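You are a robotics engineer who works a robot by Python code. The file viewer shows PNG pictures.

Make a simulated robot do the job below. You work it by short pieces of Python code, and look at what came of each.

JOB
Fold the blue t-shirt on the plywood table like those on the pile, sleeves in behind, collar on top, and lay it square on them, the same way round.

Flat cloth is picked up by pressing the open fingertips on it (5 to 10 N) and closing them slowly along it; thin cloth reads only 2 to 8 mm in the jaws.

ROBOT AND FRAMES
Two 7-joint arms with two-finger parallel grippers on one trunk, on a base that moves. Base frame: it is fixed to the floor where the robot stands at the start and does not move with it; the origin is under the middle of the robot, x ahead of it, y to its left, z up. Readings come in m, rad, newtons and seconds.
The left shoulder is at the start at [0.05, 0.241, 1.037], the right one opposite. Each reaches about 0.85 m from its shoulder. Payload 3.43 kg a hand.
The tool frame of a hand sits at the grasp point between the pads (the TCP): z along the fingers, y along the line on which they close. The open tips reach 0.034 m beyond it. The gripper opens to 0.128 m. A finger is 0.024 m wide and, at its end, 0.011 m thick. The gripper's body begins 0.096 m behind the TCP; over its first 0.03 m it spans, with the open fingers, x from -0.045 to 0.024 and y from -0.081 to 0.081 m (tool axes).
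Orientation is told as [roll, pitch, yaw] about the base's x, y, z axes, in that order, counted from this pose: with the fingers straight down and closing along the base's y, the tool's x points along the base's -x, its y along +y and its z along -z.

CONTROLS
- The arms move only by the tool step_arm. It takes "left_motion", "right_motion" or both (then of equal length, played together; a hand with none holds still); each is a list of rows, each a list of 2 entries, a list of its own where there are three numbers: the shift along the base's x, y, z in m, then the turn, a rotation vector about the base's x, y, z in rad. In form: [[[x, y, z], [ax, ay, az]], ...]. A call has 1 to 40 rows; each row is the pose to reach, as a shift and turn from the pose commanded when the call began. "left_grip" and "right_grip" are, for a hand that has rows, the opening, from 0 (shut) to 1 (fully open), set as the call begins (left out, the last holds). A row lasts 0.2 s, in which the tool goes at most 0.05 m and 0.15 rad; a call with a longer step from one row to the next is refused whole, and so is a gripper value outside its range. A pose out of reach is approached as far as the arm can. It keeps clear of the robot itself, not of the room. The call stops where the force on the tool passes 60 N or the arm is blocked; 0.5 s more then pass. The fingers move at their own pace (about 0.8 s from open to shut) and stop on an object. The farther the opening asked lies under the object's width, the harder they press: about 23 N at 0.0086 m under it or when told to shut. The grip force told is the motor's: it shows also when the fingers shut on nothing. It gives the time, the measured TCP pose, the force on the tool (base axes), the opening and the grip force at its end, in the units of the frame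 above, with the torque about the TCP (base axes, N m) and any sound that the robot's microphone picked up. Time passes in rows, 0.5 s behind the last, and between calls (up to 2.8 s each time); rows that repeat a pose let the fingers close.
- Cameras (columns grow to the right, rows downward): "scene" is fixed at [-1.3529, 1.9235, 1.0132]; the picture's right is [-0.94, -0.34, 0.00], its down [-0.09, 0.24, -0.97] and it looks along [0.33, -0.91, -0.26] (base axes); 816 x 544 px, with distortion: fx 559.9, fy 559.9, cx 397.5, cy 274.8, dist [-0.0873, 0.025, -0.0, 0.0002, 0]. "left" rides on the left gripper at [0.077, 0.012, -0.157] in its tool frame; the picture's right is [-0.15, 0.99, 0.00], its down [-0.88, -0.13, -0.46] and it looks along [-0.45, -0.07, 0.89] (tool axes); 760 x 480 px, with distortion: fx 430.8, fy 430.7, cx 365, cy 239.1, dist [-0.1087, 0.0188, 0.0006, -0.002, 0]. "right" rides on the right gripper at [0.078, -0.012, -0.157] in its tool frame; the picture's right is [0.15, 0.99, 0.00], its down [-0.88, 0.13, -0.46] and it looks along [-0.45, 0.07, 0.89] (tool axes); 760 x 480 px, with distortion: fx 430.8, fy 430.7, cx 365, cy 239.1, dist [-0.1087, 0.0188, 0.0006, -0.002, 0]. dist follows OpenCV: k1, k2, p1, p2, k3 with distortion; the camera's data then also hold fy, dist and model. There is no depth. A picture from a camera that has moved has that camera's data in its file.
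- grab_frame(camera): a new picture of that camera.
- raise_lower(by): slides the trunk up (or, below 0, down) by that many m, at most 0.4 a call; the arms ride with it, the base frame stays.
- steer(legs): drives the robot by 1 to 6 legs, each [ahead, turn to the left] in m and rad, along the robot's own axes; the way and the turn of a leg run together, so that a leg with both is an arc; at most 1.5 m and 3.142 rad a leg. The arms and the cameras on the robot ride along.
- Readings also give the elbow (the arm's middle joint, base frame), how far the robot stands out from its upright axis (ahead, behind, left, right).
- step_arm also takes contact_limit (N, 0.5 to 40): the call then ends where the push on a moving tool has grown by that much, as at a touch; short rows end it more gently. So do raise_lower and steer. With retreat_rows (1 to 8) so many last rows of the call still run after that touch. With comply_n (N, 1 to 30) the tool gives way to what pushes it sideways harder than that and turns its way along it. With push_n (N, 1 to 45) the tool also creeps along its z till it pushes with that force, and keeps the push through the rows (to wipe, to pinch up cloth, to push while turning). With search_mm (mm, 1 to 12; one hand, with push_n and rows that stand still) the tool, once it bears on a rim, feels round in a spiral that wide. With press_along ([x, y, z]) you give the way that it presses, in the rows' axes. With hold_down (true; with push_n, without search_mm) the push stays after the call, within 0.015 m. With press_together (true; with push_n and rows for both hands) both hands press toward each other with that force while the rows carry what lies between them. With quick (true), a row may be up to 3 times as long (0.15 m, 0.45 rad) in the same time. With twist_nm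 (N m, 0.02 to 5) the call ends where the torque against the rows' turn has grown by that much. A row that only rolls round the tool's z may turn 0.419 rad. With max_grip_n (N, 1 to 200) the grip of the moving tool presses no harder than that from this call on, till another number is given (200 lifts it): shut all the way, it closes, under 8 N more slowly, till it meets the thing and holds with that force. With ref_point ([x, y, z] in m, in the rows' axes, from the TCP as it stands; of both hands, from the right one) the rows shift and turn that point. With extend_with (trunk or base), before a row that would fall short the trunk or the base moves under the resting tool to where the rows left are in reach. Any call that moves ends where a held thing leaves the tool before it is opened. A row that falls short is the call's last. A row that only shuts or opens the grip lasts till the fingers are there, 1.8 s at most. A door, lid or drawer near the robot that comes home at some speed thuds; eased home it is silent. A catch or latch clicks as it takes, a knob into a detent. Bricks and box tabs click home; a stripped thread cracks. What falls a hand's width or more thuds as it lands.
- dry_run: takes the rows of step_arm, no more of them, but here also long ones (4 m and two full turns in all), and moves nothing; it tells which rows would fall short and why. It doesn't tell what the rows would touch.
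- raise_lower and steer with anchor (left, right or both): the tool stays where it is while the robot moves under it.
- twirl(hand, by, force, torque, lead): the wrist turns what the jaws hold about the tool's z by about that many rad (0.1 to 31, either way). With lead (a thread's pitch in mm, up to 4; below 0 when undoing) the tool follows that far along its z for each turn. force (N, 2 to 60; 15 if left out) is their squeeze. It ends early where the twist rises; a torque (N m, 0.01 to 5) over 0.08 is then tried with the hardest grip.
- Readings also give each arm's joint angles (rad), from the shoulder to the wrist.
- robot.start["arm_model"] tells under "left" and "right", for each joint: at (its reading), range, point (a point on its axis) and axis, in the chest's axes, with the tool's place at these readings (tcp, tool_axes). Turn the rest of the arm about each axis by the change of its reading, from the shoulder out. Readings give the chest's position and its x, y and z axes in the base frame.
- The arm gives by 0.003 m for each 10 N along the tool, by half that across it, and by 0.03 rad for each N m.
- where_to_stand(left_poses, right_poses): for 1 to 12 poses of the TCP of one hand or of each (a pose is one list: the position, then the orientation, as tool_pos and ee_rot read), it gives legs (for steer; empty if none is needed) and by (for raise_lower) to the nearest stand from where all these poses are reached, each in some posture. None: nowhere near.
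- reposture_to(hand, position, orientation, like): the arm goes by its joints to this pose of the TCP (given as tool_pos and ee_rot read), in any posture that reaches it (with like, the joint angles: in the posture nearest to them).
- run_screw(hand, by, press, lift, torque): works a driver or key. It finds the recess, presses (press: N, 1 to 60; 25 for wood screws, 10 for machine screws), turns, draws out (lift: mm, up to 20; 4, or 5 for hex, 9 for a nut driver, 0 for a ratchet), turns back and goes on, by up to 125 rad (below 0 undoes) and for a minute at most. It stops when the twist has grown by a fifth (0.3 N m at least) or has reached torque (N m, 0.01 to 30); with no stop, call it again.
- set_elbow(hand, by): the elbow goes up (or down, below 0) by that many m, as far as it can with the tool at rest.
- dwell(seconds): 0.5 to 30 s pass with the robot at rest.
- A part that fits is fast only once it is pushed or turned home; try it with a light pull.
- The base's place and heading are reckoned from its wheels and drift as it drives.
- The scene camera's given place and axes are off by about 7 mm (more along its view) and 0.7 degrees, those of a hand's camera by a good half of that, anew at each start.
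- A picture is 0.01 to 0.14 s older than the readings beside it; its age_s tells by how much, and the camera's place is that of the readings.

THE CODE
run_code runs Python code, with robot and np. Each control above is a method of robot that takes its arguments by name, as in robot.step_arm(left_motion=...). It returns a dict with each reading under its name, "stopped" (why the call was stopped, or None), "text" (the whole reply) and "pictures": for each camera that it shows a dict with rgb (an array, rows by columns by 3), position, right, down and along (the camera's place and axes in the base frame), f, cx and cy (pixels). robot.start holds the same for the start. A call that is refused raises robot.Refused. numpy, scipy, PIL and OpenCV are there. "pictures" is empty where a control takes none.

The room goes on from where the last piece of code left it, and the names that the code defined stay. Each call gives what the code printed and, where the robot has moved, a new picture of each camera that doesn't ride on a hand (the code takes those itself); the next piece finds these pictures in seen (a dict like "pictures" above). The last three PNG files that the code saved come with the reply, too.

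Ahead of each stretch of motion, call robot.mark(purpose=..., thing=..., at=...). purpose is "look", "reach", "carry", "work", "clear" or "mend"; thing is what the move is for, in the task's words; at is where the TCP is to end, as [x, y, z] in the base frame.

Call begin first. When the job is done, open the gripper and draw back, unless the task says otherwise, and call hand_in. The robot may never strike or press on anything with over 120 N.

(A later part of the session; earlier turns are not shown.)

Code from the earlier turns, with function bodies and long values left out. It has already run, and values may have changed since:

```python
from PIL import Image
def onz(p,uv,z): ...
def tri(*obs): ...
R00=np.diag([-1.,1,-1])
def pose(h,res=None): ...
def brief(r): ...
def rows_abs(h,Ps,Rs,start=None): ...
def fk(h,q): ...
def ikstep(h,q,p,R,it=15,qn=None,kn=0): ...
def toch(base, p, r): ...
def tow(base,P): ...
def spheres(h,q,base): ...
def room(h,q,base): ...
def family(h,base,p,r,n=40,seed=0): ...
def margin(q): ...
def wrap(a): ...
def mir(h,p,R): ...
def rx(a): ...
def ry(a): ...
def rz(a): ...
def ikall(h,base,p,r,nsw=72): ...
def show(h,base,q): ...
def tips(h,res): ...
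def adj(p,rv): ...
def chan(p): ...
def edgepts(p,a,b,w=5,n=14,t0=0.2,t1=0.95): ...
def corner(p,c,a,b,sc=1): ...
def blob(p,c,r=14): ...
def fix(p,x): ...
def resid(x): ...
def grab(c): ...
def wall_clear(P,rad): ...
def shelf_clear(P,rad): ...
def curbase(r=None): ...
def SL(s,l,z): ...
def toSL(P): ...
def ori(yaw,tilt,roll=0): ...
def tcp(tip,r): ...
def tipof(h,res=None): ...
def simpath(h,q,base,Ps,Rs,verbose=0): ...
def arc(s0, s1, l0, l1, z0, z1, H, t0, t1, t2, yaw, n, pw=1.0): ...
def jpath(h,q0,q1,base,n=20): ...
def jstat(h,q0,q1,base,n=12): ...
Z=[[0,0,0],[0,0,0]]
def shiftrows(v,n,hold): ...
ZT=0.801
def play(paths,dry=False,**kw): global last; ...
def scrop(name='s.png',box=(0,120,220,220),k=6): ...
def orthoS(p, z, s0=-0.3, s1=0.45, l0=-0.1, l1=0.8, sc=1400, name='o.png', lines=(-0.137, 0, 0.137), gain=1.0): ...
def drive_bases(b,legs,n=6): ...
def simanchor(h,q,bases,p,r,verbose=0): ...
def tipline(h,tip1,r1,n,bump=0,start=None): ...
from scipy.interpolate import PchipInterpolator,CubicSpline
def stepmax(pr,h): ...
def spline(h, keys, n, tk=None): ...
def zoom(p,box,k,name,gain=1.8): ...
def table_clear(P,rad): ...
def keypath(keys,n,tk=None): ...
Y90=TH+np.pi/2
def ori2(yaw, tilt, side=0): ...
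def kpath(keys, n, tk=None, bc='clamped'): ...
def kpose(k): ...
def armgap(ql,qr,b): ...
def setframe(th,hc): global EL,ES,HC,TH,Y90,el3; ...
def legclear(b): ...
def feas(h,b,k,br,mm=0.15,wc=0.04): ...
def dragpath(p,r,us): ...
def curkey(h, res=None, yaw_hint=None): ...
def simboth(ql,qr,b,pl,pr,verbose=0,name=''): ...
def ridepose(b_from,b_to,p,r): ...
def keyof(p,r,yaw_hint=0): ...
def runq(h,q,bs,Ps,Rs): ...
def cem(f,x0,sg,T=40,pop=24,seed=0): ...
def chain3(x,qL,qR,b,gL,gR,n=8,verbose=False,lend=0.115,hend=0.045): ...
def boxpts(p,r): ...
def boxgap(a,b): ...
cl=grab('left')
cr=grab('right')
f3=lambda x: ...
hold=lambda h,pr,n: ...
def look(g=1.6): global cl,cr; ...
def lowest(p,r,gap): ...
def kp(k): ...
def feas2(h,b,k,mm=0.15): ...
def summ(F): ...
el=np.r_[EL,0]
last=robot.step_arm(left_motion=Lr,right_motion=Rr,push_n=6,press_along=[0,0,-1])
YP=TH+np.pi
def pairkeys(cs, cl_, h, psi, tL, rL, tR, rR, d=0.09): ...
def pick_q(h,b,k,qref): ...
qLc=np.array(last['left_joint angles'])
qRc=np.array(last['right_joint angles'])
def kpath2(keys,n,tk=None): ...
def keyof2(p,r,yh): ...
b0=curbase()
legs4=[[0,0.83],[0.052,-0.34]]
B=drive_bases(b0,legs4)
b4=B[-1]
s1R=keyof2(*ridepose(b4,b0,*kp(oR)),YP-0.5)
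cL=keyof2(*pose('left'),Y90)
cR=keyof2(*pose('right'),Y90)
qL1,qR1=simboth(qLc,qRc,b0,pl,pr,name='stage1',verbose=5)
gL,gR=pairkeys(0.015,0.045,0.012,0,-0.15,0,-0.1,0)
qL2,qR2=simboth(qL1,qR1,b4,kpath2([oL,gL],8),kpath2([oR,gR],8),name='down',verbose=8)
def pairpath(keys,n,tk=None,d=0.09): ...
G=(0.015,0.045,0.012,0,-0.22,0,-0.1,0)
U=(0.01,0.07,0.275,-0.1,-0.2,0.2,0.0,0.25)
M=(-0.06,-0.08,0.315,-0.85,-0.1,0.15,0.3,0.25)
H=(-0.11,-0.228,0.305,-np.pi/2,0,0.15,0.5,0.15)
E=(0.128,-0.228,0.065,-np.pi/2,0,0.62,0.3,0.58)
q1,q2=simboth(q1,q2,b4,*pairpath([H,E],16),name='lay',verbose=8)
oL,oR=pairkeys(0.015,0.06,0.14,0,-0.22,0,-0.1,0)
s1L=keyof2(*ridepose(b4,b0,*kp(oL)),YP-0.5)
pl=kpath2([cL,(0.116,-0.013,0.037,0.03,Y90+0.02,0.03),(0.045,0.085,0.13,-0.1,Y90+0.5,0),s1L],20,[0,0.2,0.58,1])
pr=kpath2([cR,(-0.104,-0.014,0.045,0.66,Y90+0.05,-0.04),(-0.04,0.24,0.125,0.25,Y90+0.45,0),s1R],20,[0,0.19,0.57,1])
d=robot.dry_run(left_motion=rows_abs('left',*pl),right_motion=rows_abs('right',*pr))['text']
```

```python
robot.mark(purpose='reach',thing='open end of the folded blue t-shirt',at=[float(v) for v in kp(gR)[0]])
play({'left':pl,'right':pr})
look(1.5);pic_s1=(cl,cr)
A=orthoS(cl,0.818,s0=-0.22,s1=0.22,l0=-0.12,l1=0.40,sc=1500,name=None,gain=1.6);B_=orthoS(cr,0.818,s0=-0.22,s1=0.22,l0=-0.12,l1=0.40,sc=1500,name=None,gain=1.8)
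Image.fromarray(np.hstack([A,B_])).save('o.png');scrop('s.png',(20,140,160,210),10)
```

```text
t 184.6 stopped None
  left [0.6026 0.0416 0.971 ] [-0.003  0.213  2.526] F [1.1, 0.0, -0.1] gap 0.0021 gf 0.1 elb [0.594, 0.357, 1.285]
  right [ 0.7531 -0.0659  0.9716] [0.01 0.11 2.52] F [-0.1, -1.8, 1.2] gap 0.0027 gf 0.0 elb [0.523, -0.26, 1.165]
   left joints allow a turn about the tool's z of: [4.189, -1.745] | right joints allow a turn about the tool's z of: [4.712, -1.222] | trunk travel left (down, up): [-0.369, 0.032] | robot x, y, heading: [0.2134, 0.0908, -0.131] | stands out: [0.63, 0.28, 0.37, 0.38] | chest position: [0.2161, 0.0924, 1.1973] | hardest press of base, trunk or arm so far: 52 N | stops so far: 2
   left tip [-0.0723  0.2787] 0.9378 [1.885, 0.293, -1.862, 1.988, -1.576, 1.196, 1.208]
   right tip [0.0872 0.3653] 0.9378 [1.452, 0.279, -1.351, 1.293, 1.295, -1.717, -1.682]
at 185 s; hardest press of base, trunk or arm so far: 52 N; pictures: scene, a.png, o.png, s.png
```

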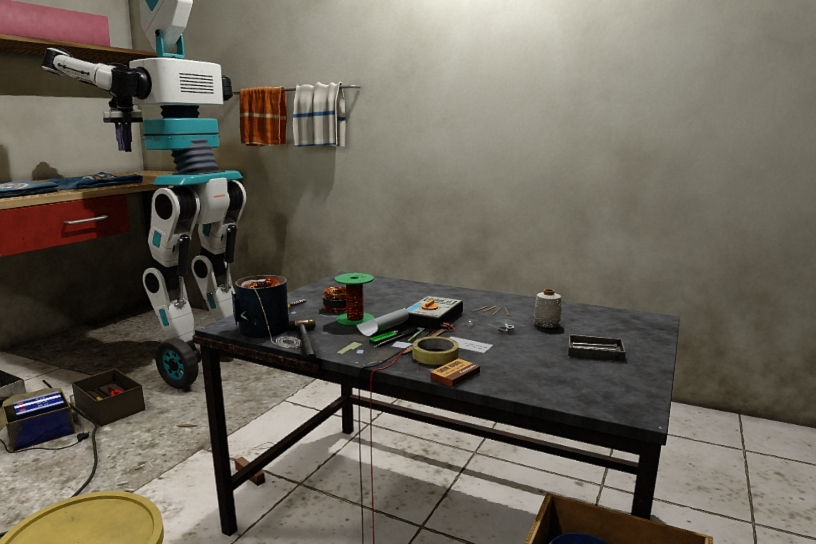

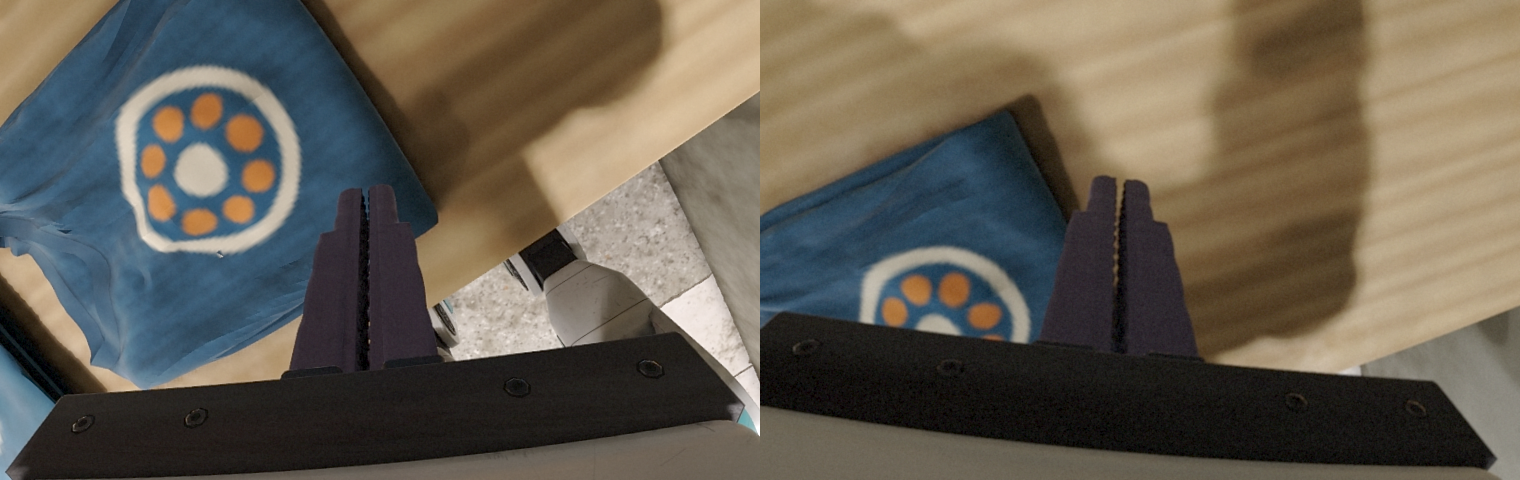

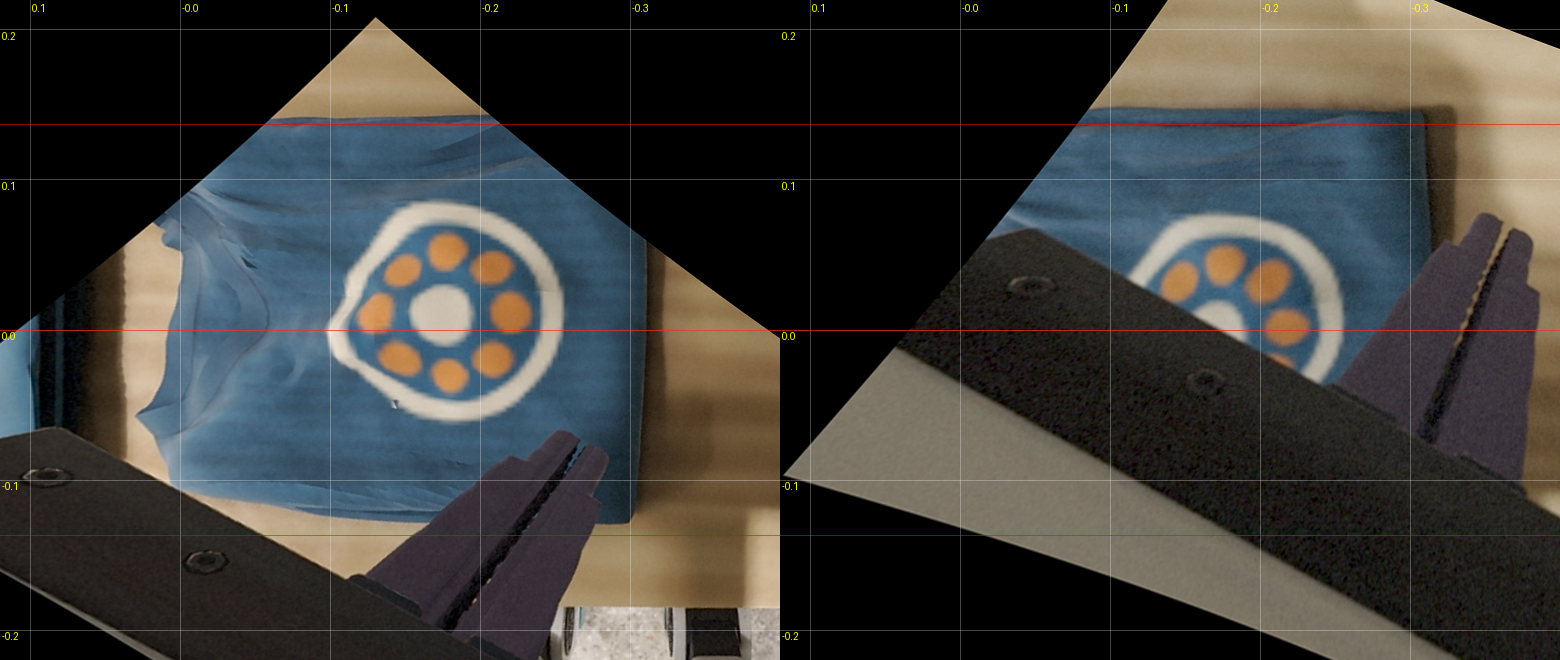

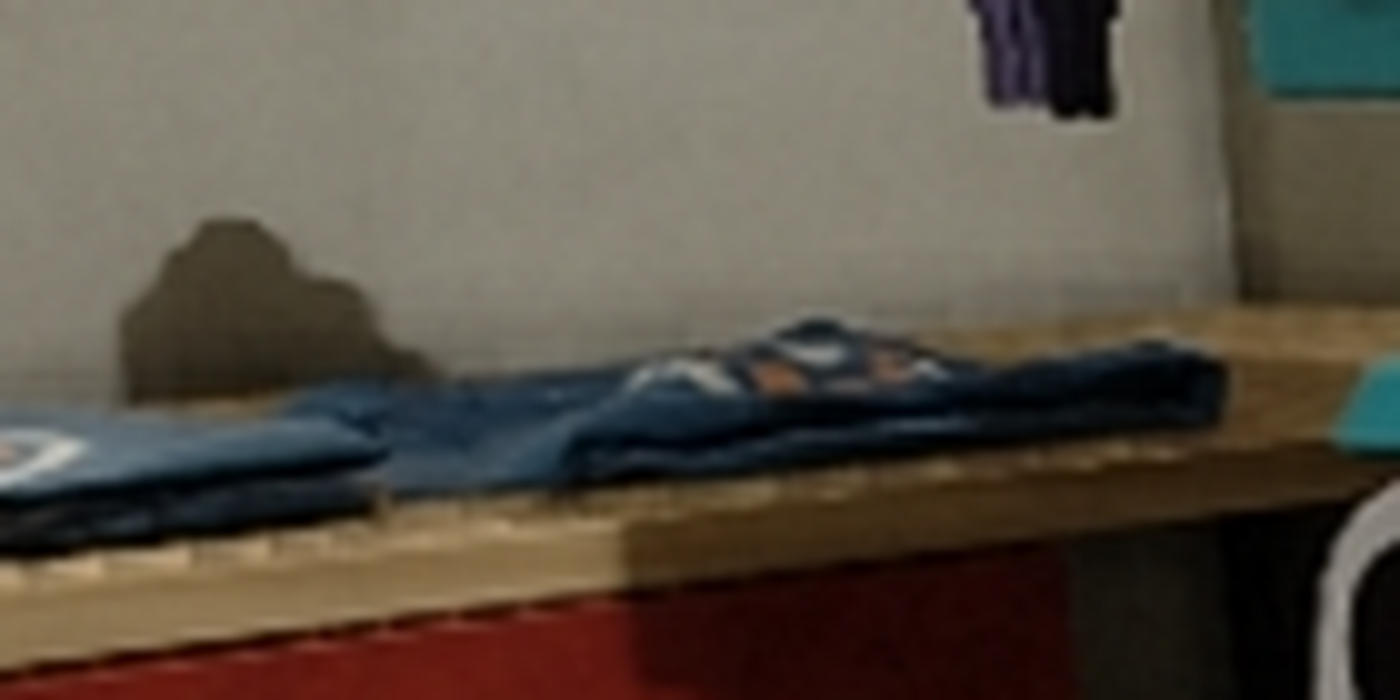

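```python
for n,a,b_ in(('d1',(207,111),(193,289)),('d2',(244,133),(224,315)),('d3',(168,124),(156,289))):
    X,e=tri((cl,a),(cr,b_));print(n,toSL(X).round(3),X[2].round(3),e)
zoom(cl,(0,60,330,400),3.5,'z.png',gain=1.5)
b=curbase();B=drive_bases(b,legs4);print(np.round(B[-1],3),min(legclear(x) for x in B))
qL=np.array(last['left_joint angles']);qR=np.array(last['right_joint angles'])
print('ride',np.min([room(h,q,x) for x in B for h,q in(('left',qL),('right',qR))],axis=0))
```

```text
d1 [[0.037 0.212]] 0.831 [0.0001, 0.0001]
d2 [[0.009 0.225]] 0.832 [0.0006, 0.0006]
d3 [[0.048 0.183]] 0.831 [0.0008, 0.0008]
[0.261 0.119 0.359 1.197] 0.052
ride [0.2086 0.1692 0.2018]
at 185 s; hardest press of base, trunk or arm so far: 52 N; pictures: z.png
```

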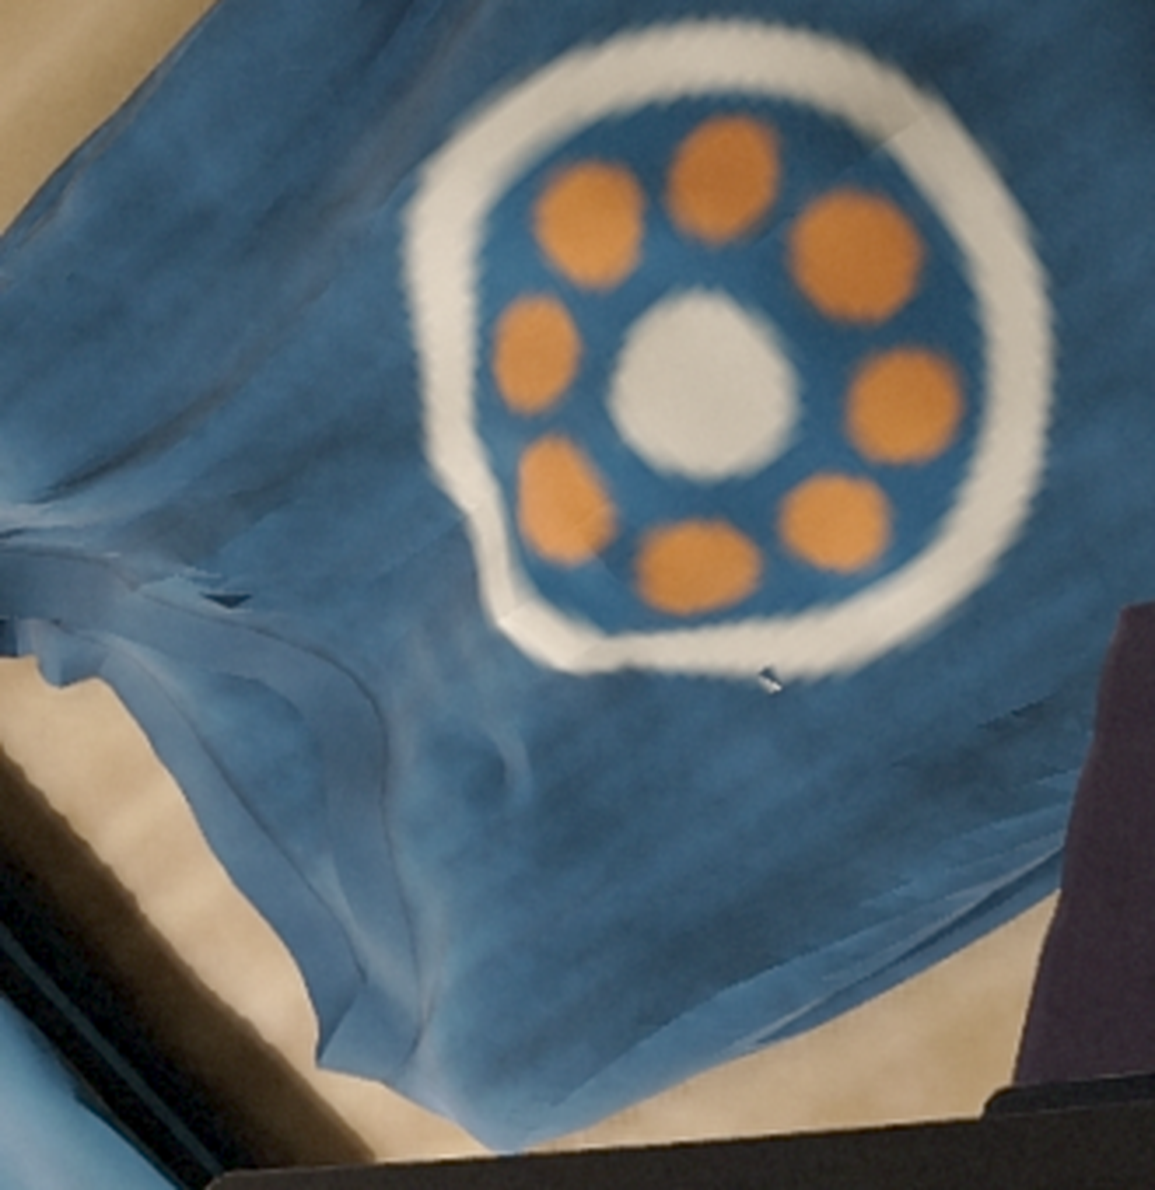

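```python
last=robot.steer(legs=legs4);brief(last)
print(last['left_joint angles'],last['right_joint angles'],np.round(keyof2(*pose('left'),YP),3),np.round(keyof2(*pose('right'),YP),3))
look(1.5);pic_s2=(cl,cr)
A=orthoS(cl,0.815,s0=-0.22,s1=0.26,l0=-0.40,l1=0.36,sc=1500,name='o.png',gain=1.5);B_=orthoS(cr,0.815,s0=-0.22,s1=0.26,l0=-0.40,l1=0.36,sc=1500,name='o2.png',gain=1.7)
```

```text
t 188.6 stopped None
  left [0.6242 0.262  0.9714] [-0.003  0.213  3.032] F [0.7, 0.7, 0.2] gap 0.0021 gf 0.0 elb [0.464, 0.534, 1.285]
  right [0.8077 0.2412 0.9708] [0.002 0.112 3.025] F [1.1, -1.5, -0.7] gap 0.0027 gf 0.1 elb [0.701, -0.042, 1.164]
   trunk travel left (down, up): [-0.369, 0.033] | robot x, y, heading: [0.2597, 0.1184, 0.374] | stands out: [0.63, 0.28, 0.37, 0.38] | chest position: [0.2613, 0.1194, 1.1973] | hardest press of base, trunk or arm so far: 52 N | stops so far: 2
[1.885, 0.295, -1.861, 1.986, -1.574, 1.197, 1.206] [1.447, 0.284, -1.347, 1.302, 1.292, -1.712, -1.679] [-0.078  0.054  0.137 -0.213  3.032 -0.003] [ 0.104  0.052  0.136 -0.112  3.025  0.002]
at 189 s; hardest press of base, trunk or arm so far: 52 N; pictures: scene, a.png, o.png, o2.png
```

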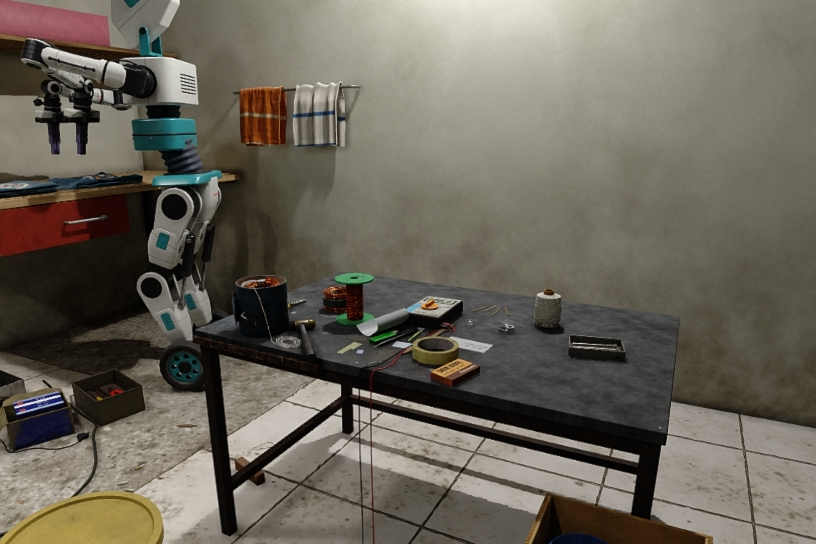

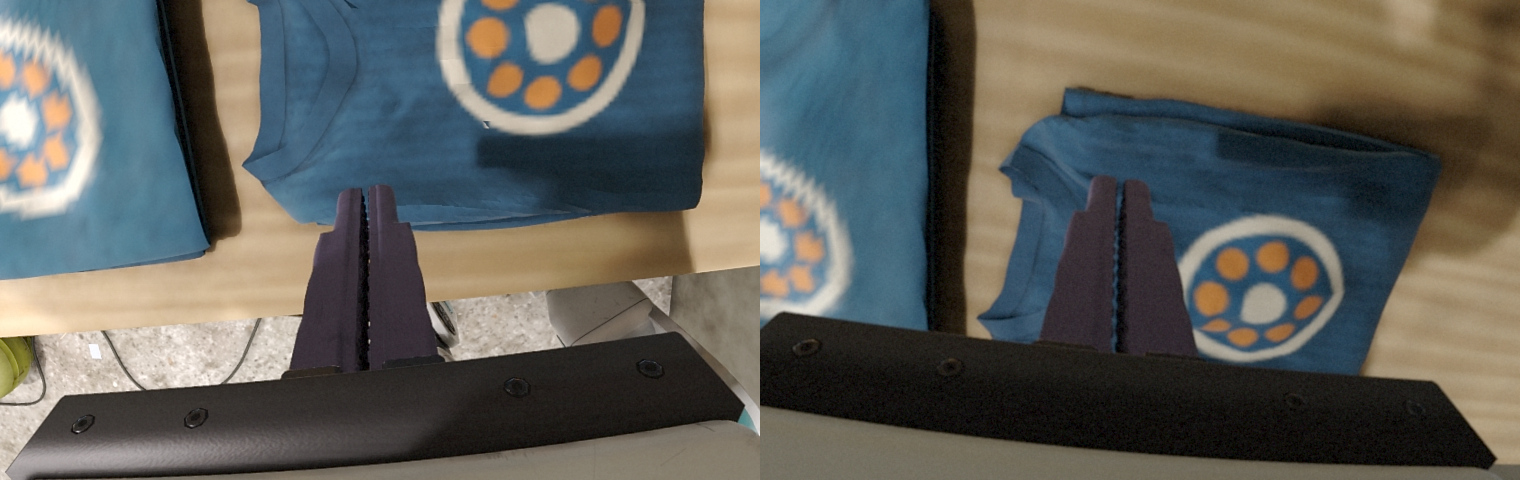

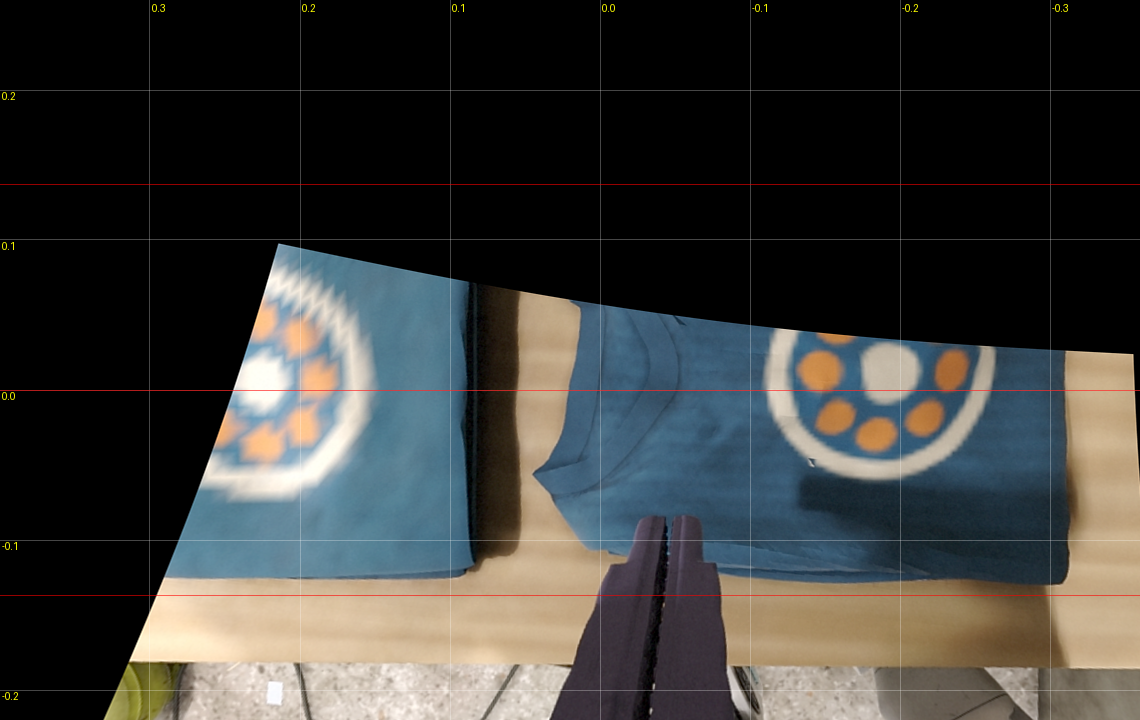

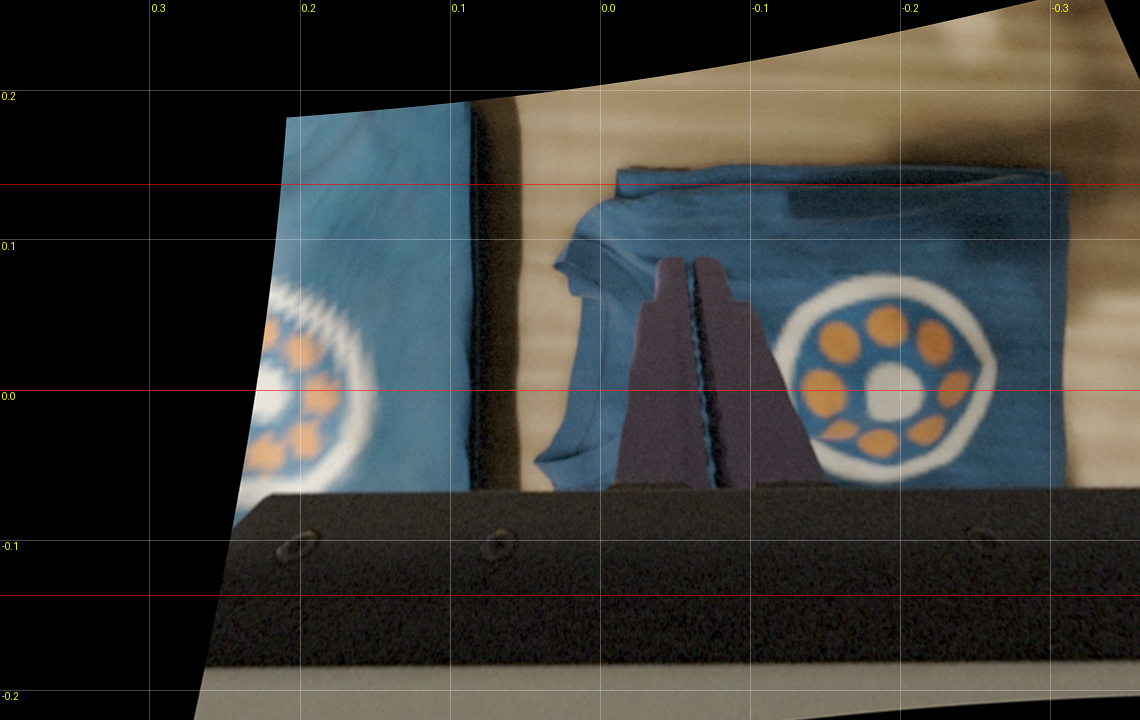

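```python
for n,a,b_ in(('pile dot r',(58,116),(43,246)),('pile near-right dot',(58,150),(40,272)),):
    X,e=tri((cl,a),(cr,b_));print(n,toSL(X).round(3),X[2].round(3),e)
for z in(0.82,0.83):print(z,'corner',toSL(onz(cl,(205,252),z)).round(3),'near edge',toSL(onz(cl,(2,277),z)).round(3),'right edge',toSL(onz(cl,(158,2),z)).round(3),toSL(onz(cr,(169,2),z)).round(3))
b4=curbase();qL=np.array(last['left_joint angles']);qR=np.array(last['right_joint angles'])
gL,gR=pairkeys(0.014,0.05,0.019,0,-0.22,0,-0.1,0)
pl=kpath2([keyof2(*pose('left'),YP),gL],10);pr=kpath2([keyof2(*pose('right'),YP),gR],10)
simboth(qL,qR,b4,pl,pr,name='down')
d=robot.dry_run(left_motion=rows_abs('left',*pl),right_motion=rows_abs('right',*pr))['text'];print(d)
if 'every row' in d:
    robot.mark(purpose='reach',thing='open end of the folded blue t-shirt',at=[float(v) for v in kp(gR)[0]])
    play({'left':pl,'right':pr},left_grip=0.41,right_grip=0.41)
    look(1.6)
    A=orthoS(cl,0.813,s0=-0.16,s1=0.18,l0=-0.12,l1=0.2,sc=2200,name=None,gain=1.6);B_=orthoS(cr,0.813,s0=-0.16,s1=0.18,l0=-0.12,l1=0.2,sc=2200,name=None,gain=1.9)
    Image.fromarray(np.hstack([A,B_])).save('o.png')
```

```text
pile dot r [[ 0.002 -0.183]] 0.823 [0.0016, 0.0016]
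pile near-right dot [[-0.023 -0.191]] 0.822 [0.0009, 0.0009]
0.82 corner [[-0.12  -0.087]] near edge [[-0.122 -0.282]] right edge [[ 0.068 -0.083]] [[ 0.191 -0.084]]
0.83 corner [[-0.117 -0.082]] near edge [[-0.119 -0.271]] right edge [[ 0.065 -0.079]] [[ 0.189 -0.08 ]]
== down steps [(np.float64(0.018), 0.003), (np.float64(0.017), 0.002)]
left maxerr 0.0000 minmargin 0.51 wall 0.665 shelf 0.313 table 0.084
right maxerr 0.0000 minmargin 0.30 wall 0.297 shelf 0.174 table 0.086
   armgap (np.float64(0.051), (10, 7)) at 0 q6R -1.71 q2 0.24 0.27
every row is in reach
t 190.9 stopped None
  left [0.6264 0.2655 0.8532] [-0.002  0.22   3.012] F [0.1, 1.6, 0.8] gap 0.0521 gf 0.0 elb [0.485, 0.525, 1.218]
  right [0.8088 0.2429 0.854 ] [0.002 0.098 3.016] F [1.0, -1.7, 0.2] gap 0.0521 gf 0.0 elb [0.688, -0.037, 1.108]
   left joints allow a turn about the tool's z of: [4.363, -2.618] | right joints allow a turn about the tool's z of: [5.236, -1.222] | trunk travel left (down, up): [-0.369, 0.033] | robot x, y, heading: [0.2599, 0.1185, 0.374] | stands out: [0.64, 0.28, 0.36, 0.37] | chest position: [0.2612, 0.1195, 1.1977] | hardest press of base, trunk or arm so far: 52 N | stops so far: 2
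   left tip [-0.0756  0.0502] 0.82 [1.669, 0.237, -2.051, 1.916, -1.874, 1.037, 1.288]
   right tip [0.1041 0.05  ] 0.8202 [1.262, 0.257, -1.421, 1.204, 1.171, -1.517, -1.709]
at 191 s; hardest press of base, trunk or arm so far: 52 N; pictures: scene, a.png, o.png
```

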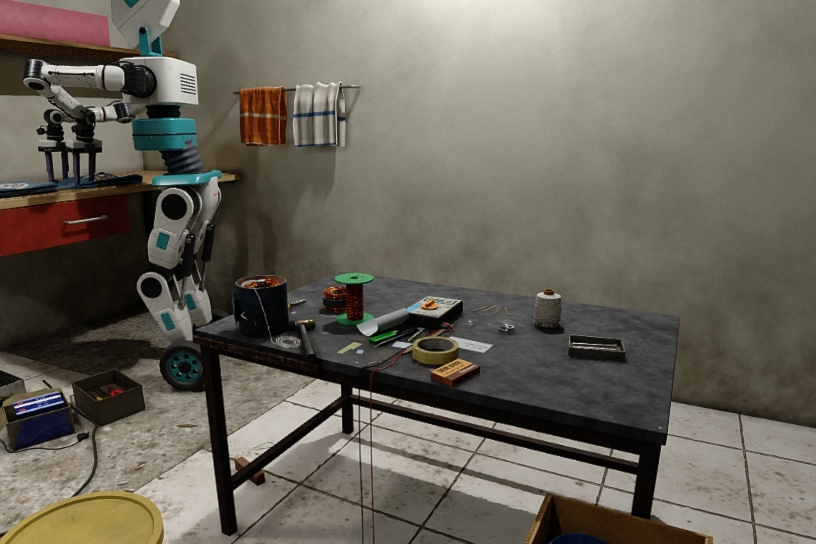

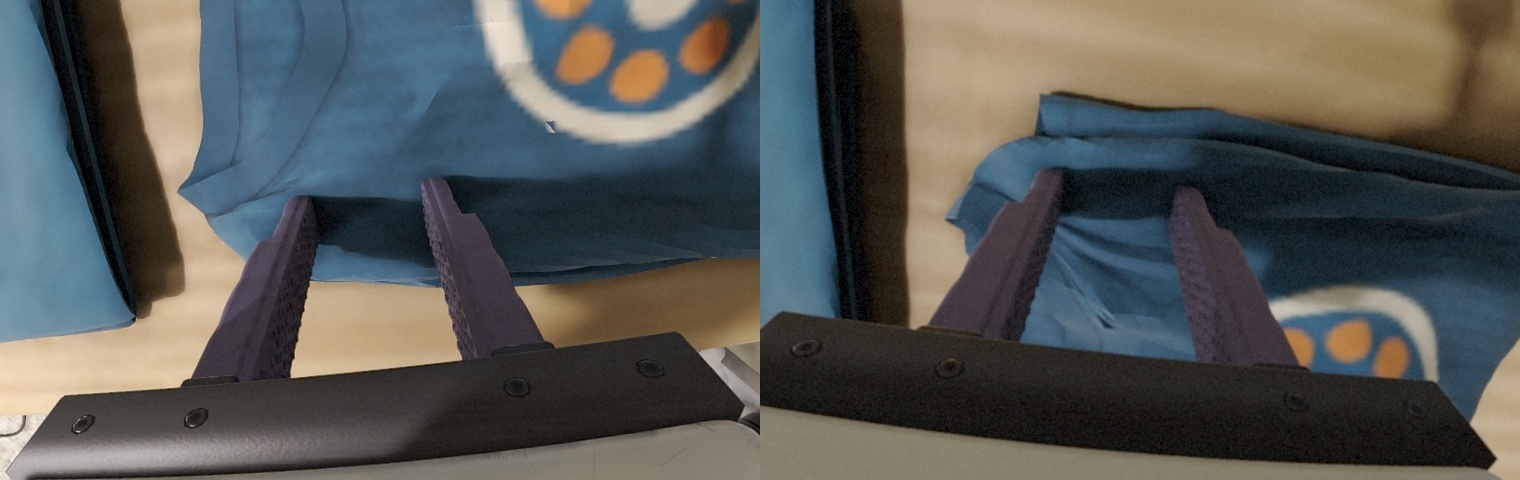

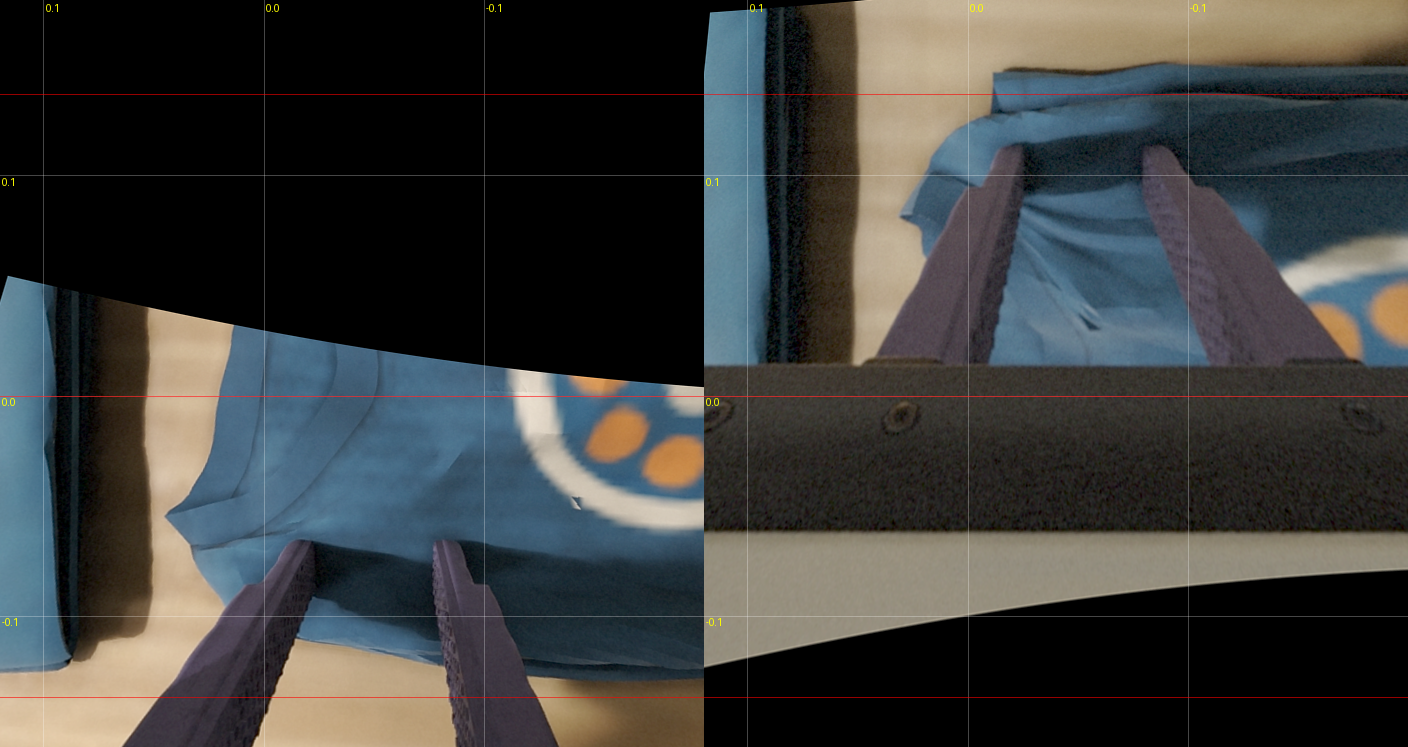

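```python
rows=[[list(map(float,el*0.0015)),[0,0,0]]]+[[list(map(float,el*0.003)),[0,0,0]]]*8
last=robot.step_arm(left_motion=rows,right_motion=rows,push_n=8,press_along=[0,0,-1]);brief(last)
print(toSL(tipof('left')),tipof('left')[2],toSL(tipof('right')),tipof('right')[2])
if min(last['left_wrist_force'][2],last['right_wrist_force'][2])>5:
    last=robot.step_arm(left_motion=[Z]*11,right_motion=[Z]*11,left_grip=0,right_grip=0,push_n=8,press_along=[0,0,-1],max_grip_n=7.5);brief(last)
    print(toSL(tipof('left')),tipof('left')[2],toSL(tipof('right')),tipof('right')[2])
look(1.7);scrop('s.png',(20,140,160,210),10)
```

```text
t 192.9 stopped None
  left [0.625  0.263  0.8458] [-0.005  0.223  3.013] F [-0.8, 2.5, 6.4] gap 0.0521 gf 0.1 elb [0.487, 0.522, 1.213]
  right [0.8083 0.2408 0.8436] [-0.005  0.099  3.016] F [-0.9, -1.1, 8.2] gap 0.0521 gf 0.1 elb [0.687, -0.04, 1.102]
   left joints allow a turn about the tool's z of: [4.363, -2.443] | right joints allow a turn about the tool's z of: [5.411, -1.222] | trunk travel left (down, up): [-0.369, 0.033] | robot x, y, heading: [0.2599, 0.1185, 0.374] | stands out: [0.63, 0.28, 0.36, 0.37] | chest position: [0.2601, 0.1192, 1.1978] | hardest press of base, trunk or arm so far: 52 N | stops so far: 2
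[[-0.0765  0.0528]] 0.812642309898566 [[0.1039 0.0519]] 0.8097669038781232
t 199.9 stopped None
  left [0.6261 0.2627 0.8443] [0.003 0.227 3.012] F [1.1, 1.1, 8.4] gap 0.0029 gf 7.6 elb [0.486, 0.523, 1.21]
  right [0.8081 0.2411 0.8445] [-0.009  0.098  3.018] F [-0.6, 0.2, 8.3] gap 0.0139 gf 6.6 elb [0.687, -0.041, 1.102]
   left joints allow a turn about the tool's z of: [4.363, -2.443] | right joints allow a turn about the tool's z of: [5.411, -1.222] | trunk travel left (down, up): [-0.369, 0.033] | robot x, y, heading: [0.2599, 0.1185, 0.374] | stands out: [0.63, 0.28, 0.36, 0.37] | chest position: [0.2601, 0.1192, 1.1977] | hardest press of base, trunk or arm so far: 52 N | stops so far: 2
[[-0.0753  0.0532]] 0.8111723869429618 [[0.1037 0.0515]] 0.8106645077566879
at 202 s; hardest press of base, trunk or arm so far: 52 N; pictures: scene, a.png, s.png
```

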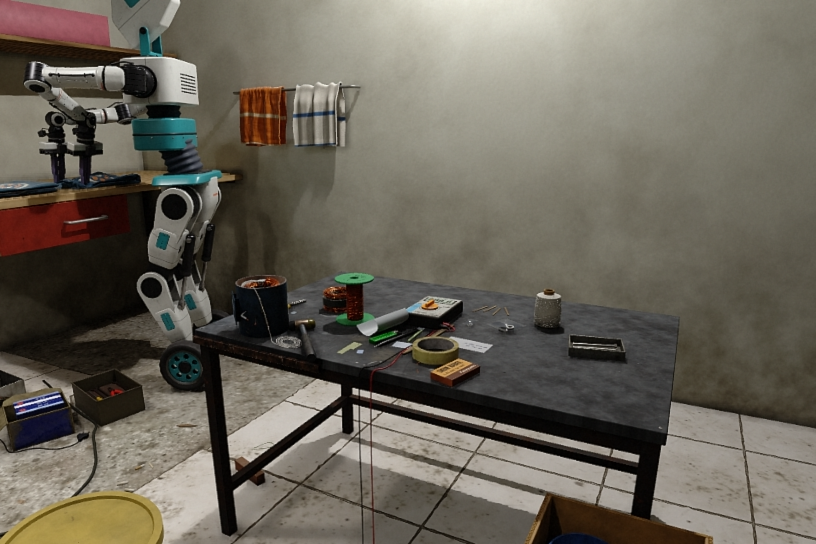

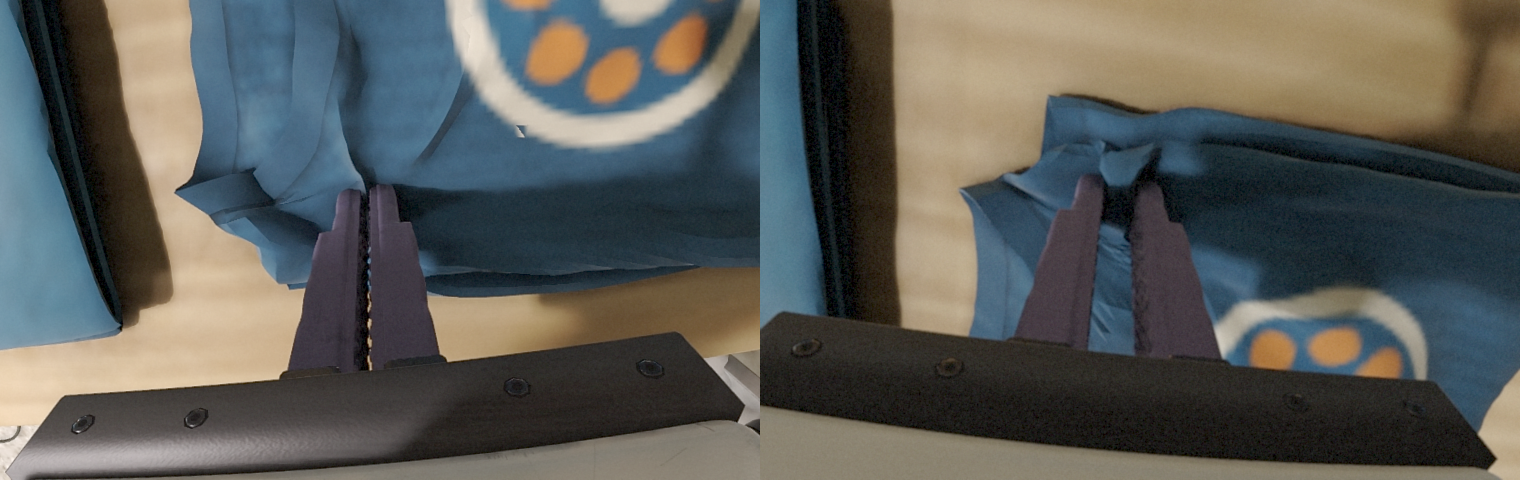

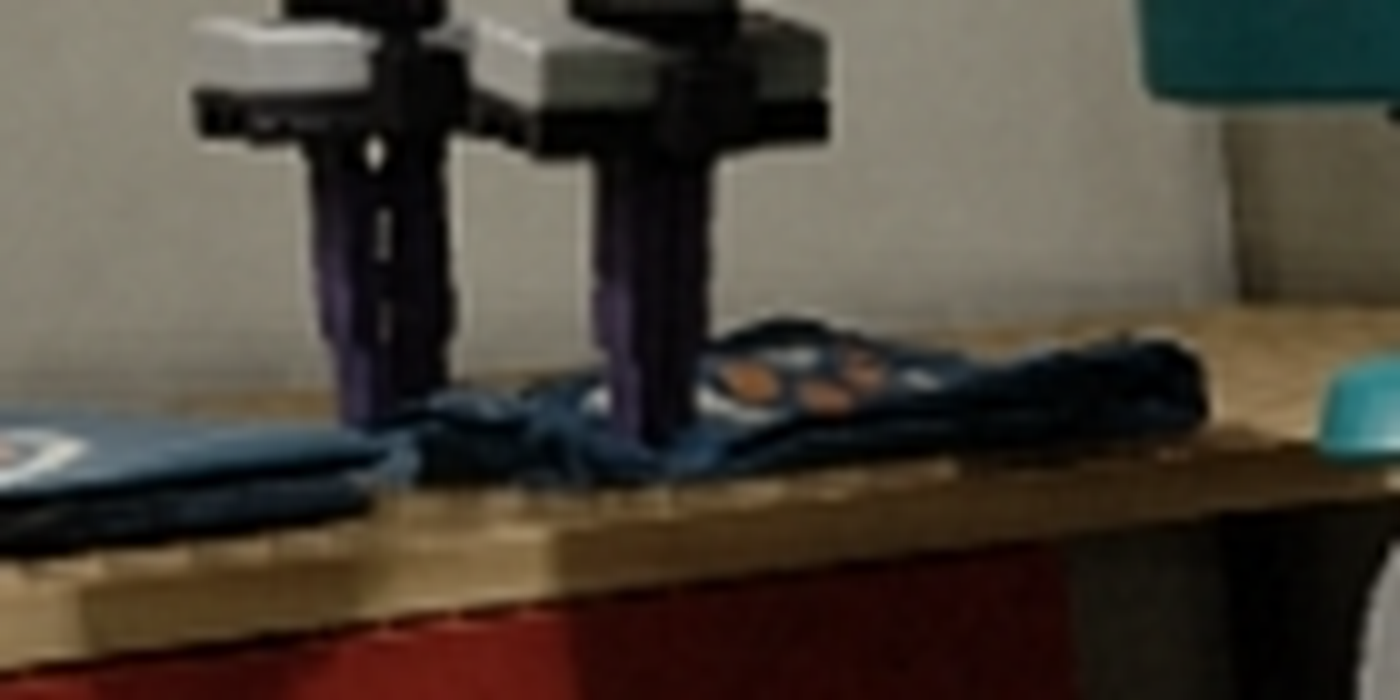

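```python
pic_p1=(cl,cr)
# average a few frames to cut the grain
def grabn(c,n=6):
    ps=[grab(c) for _ in range(n)];p=dict(ps[-1]);p['rgb']=np.mean([np.asarray(x['rgb'],float) for x in ps],axis=0).astype(np.uint8);return p
cl=grabn('left');cr=grabn('right')
zoom(cl,(160,90,520,330),4,'z.png',gain=2.0);zoom(cr,(180,70,540,340),4,'z2.png',gain=2.4)
print(last['left_moment'],last['right_moment'])
```

```text
[-0.39, 0.3, 0.09] [0.18, 0.14, -0.12]
at 212 s; hardest press of base, trunk or arm so far: 52 N; pictures: z.png, z2.png
```

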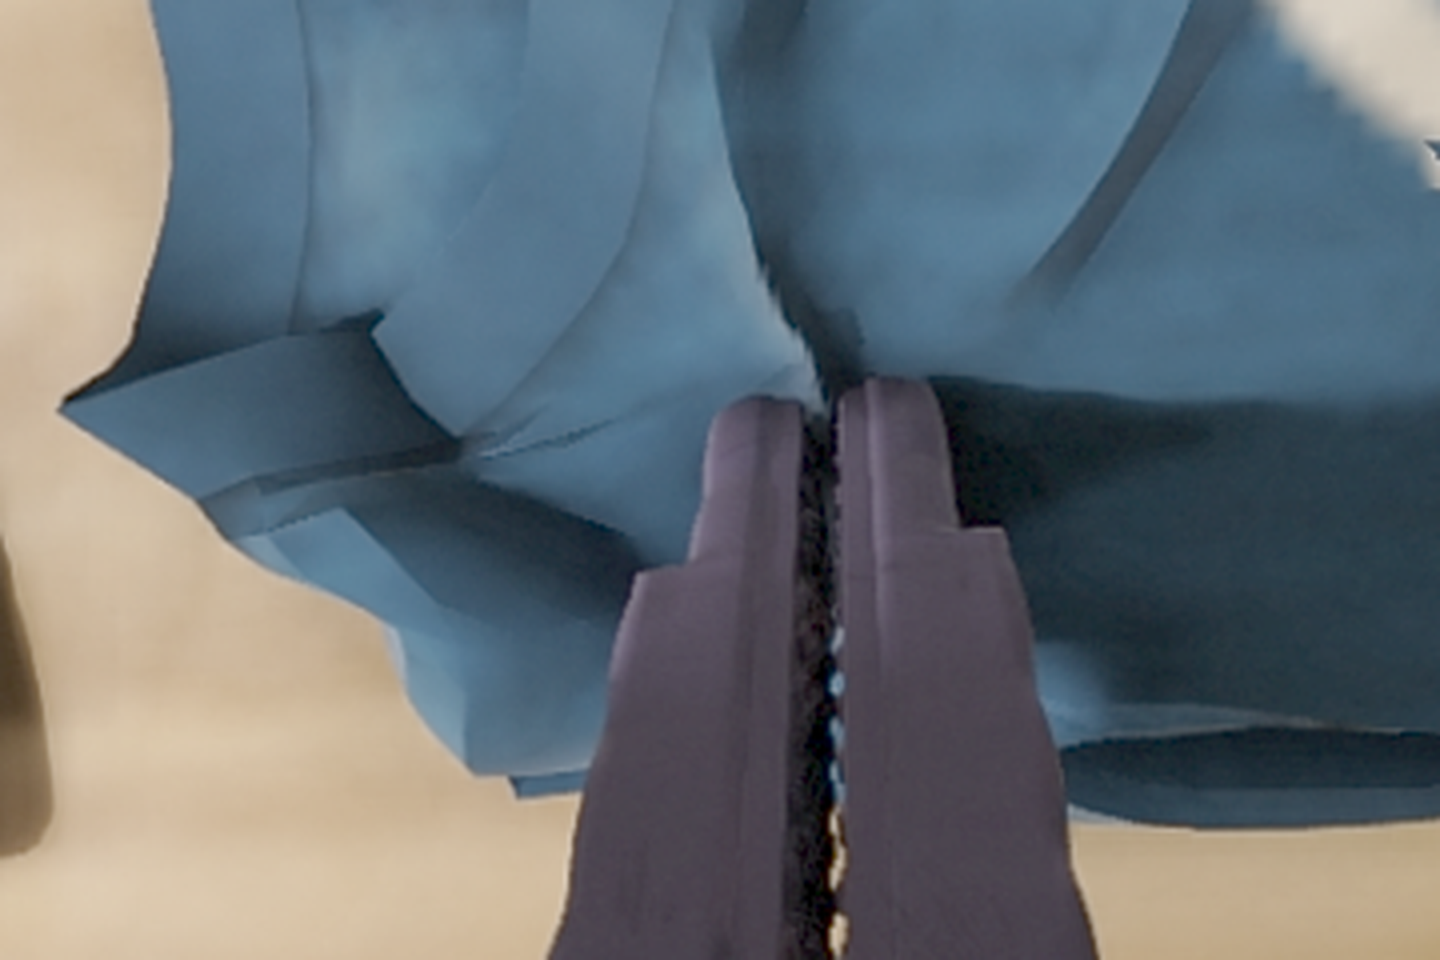

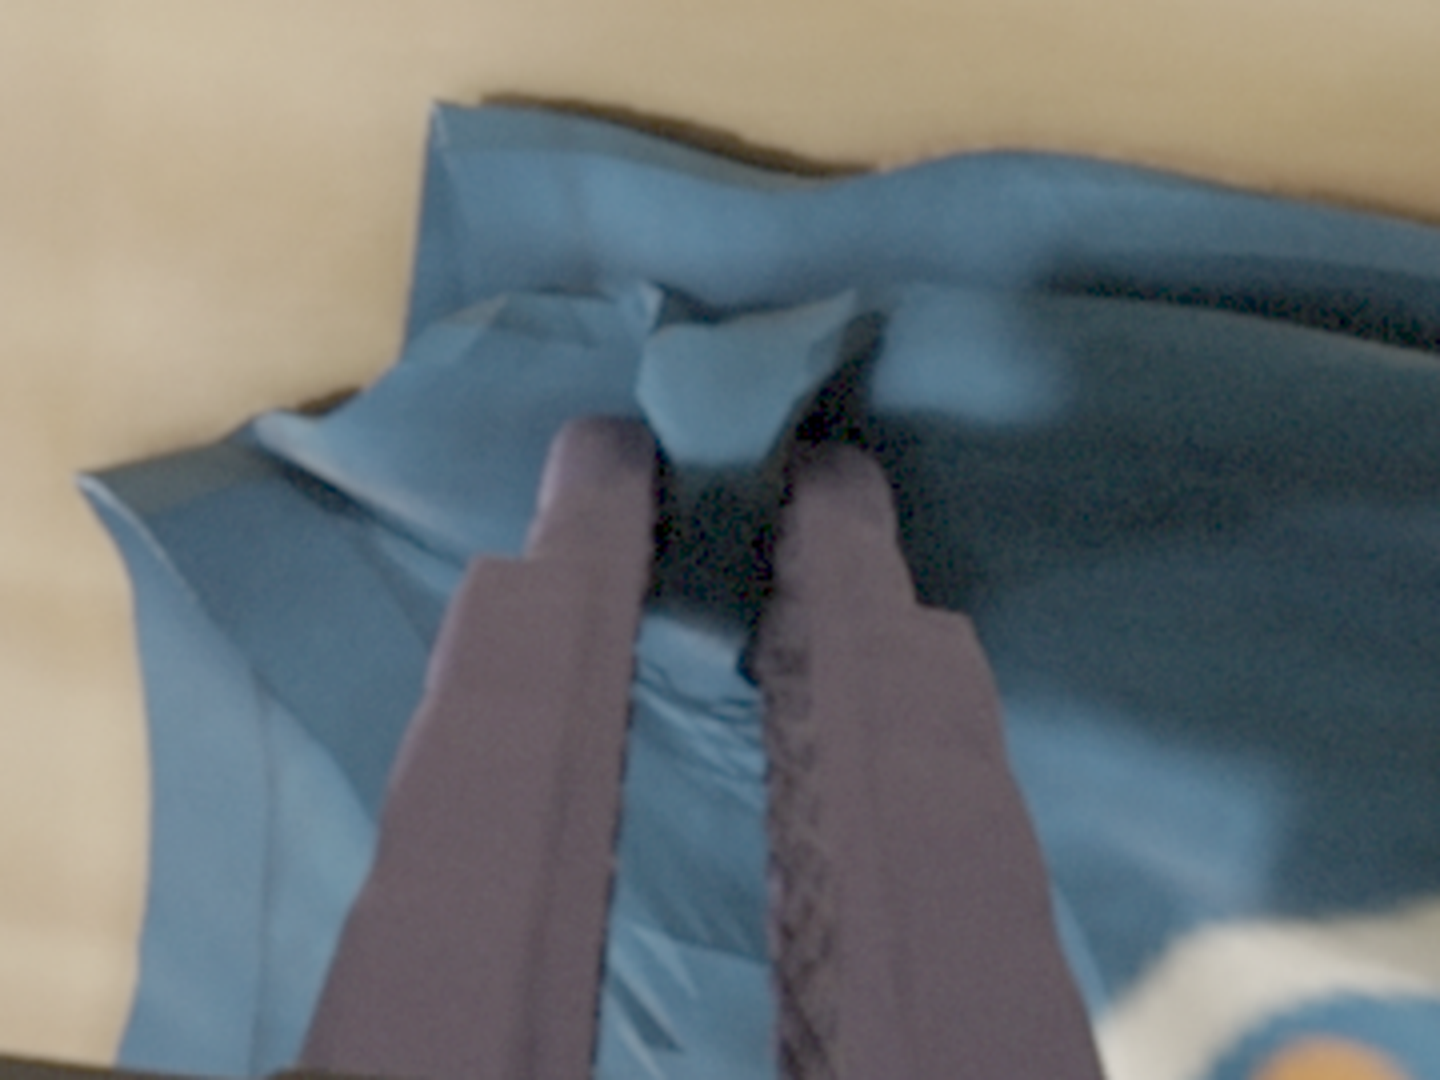

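```python
robot.mark(purpose='mend',thing='open end of the folded blue t-shirt: undo the pinch that missed the lower layers',at=[float(v) for v in pose('right')[0]])
last=robot.step_arm(left_motion=[Z]*3,right_motion=[Z]*3,left_grip=0.26,right_grip=0.39,push_n=6,press_along=[0,0,-1],max_grip_n=200);brief(last)
print(toSL(tipof('left')),tipof('left')[2],toSL(tipof('right')),tipof('right')[2],last['left_moment'],last['right_moment'])
look(1.7)
```

```text
t 213.4 stopped None
  left [0.6262 0.262  0.8445] [-0.004  0.227  3.011] F [1.1, 0.3, 6.0] gap 0.0319 gf 0.0 elb [0.487, 0.522, 1.211]
  right [0.8081 0.24   0.8439] [-0.004  0.103  3.018] F [-0.2, -2.1, 6.2] gap 0.049 gf 0.0 elb [0.687, -0.041, 1.102]
   left joints allow a turn about the tool's z of: [4.363, -2.443] | right joints allow a turn about the tool's z of: [5.411, -1.222] | trunk travel left (down, up): [-0.369, 0.033] | robot x, y, heading: [0.2599, 0.1185, 0.374] | stands out: [0.63, 0.28, 0.35, 0.37] | chest position: [0.2605, 0.1192, 1.1977] | hardest press of base, trunk or arm so far: 52 N | stops so far: 2
[[-0.0751  0.0536]] 0.8113725028898876 [[0.104  0.0527]] 0.8100804641673841 [-0.19, 0.08, 0.04] [0.27, 0.19, -0.09]
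at 215 s; hardest press of base, trunk or arm so far: 52 N; pictures: scene, a.png
```

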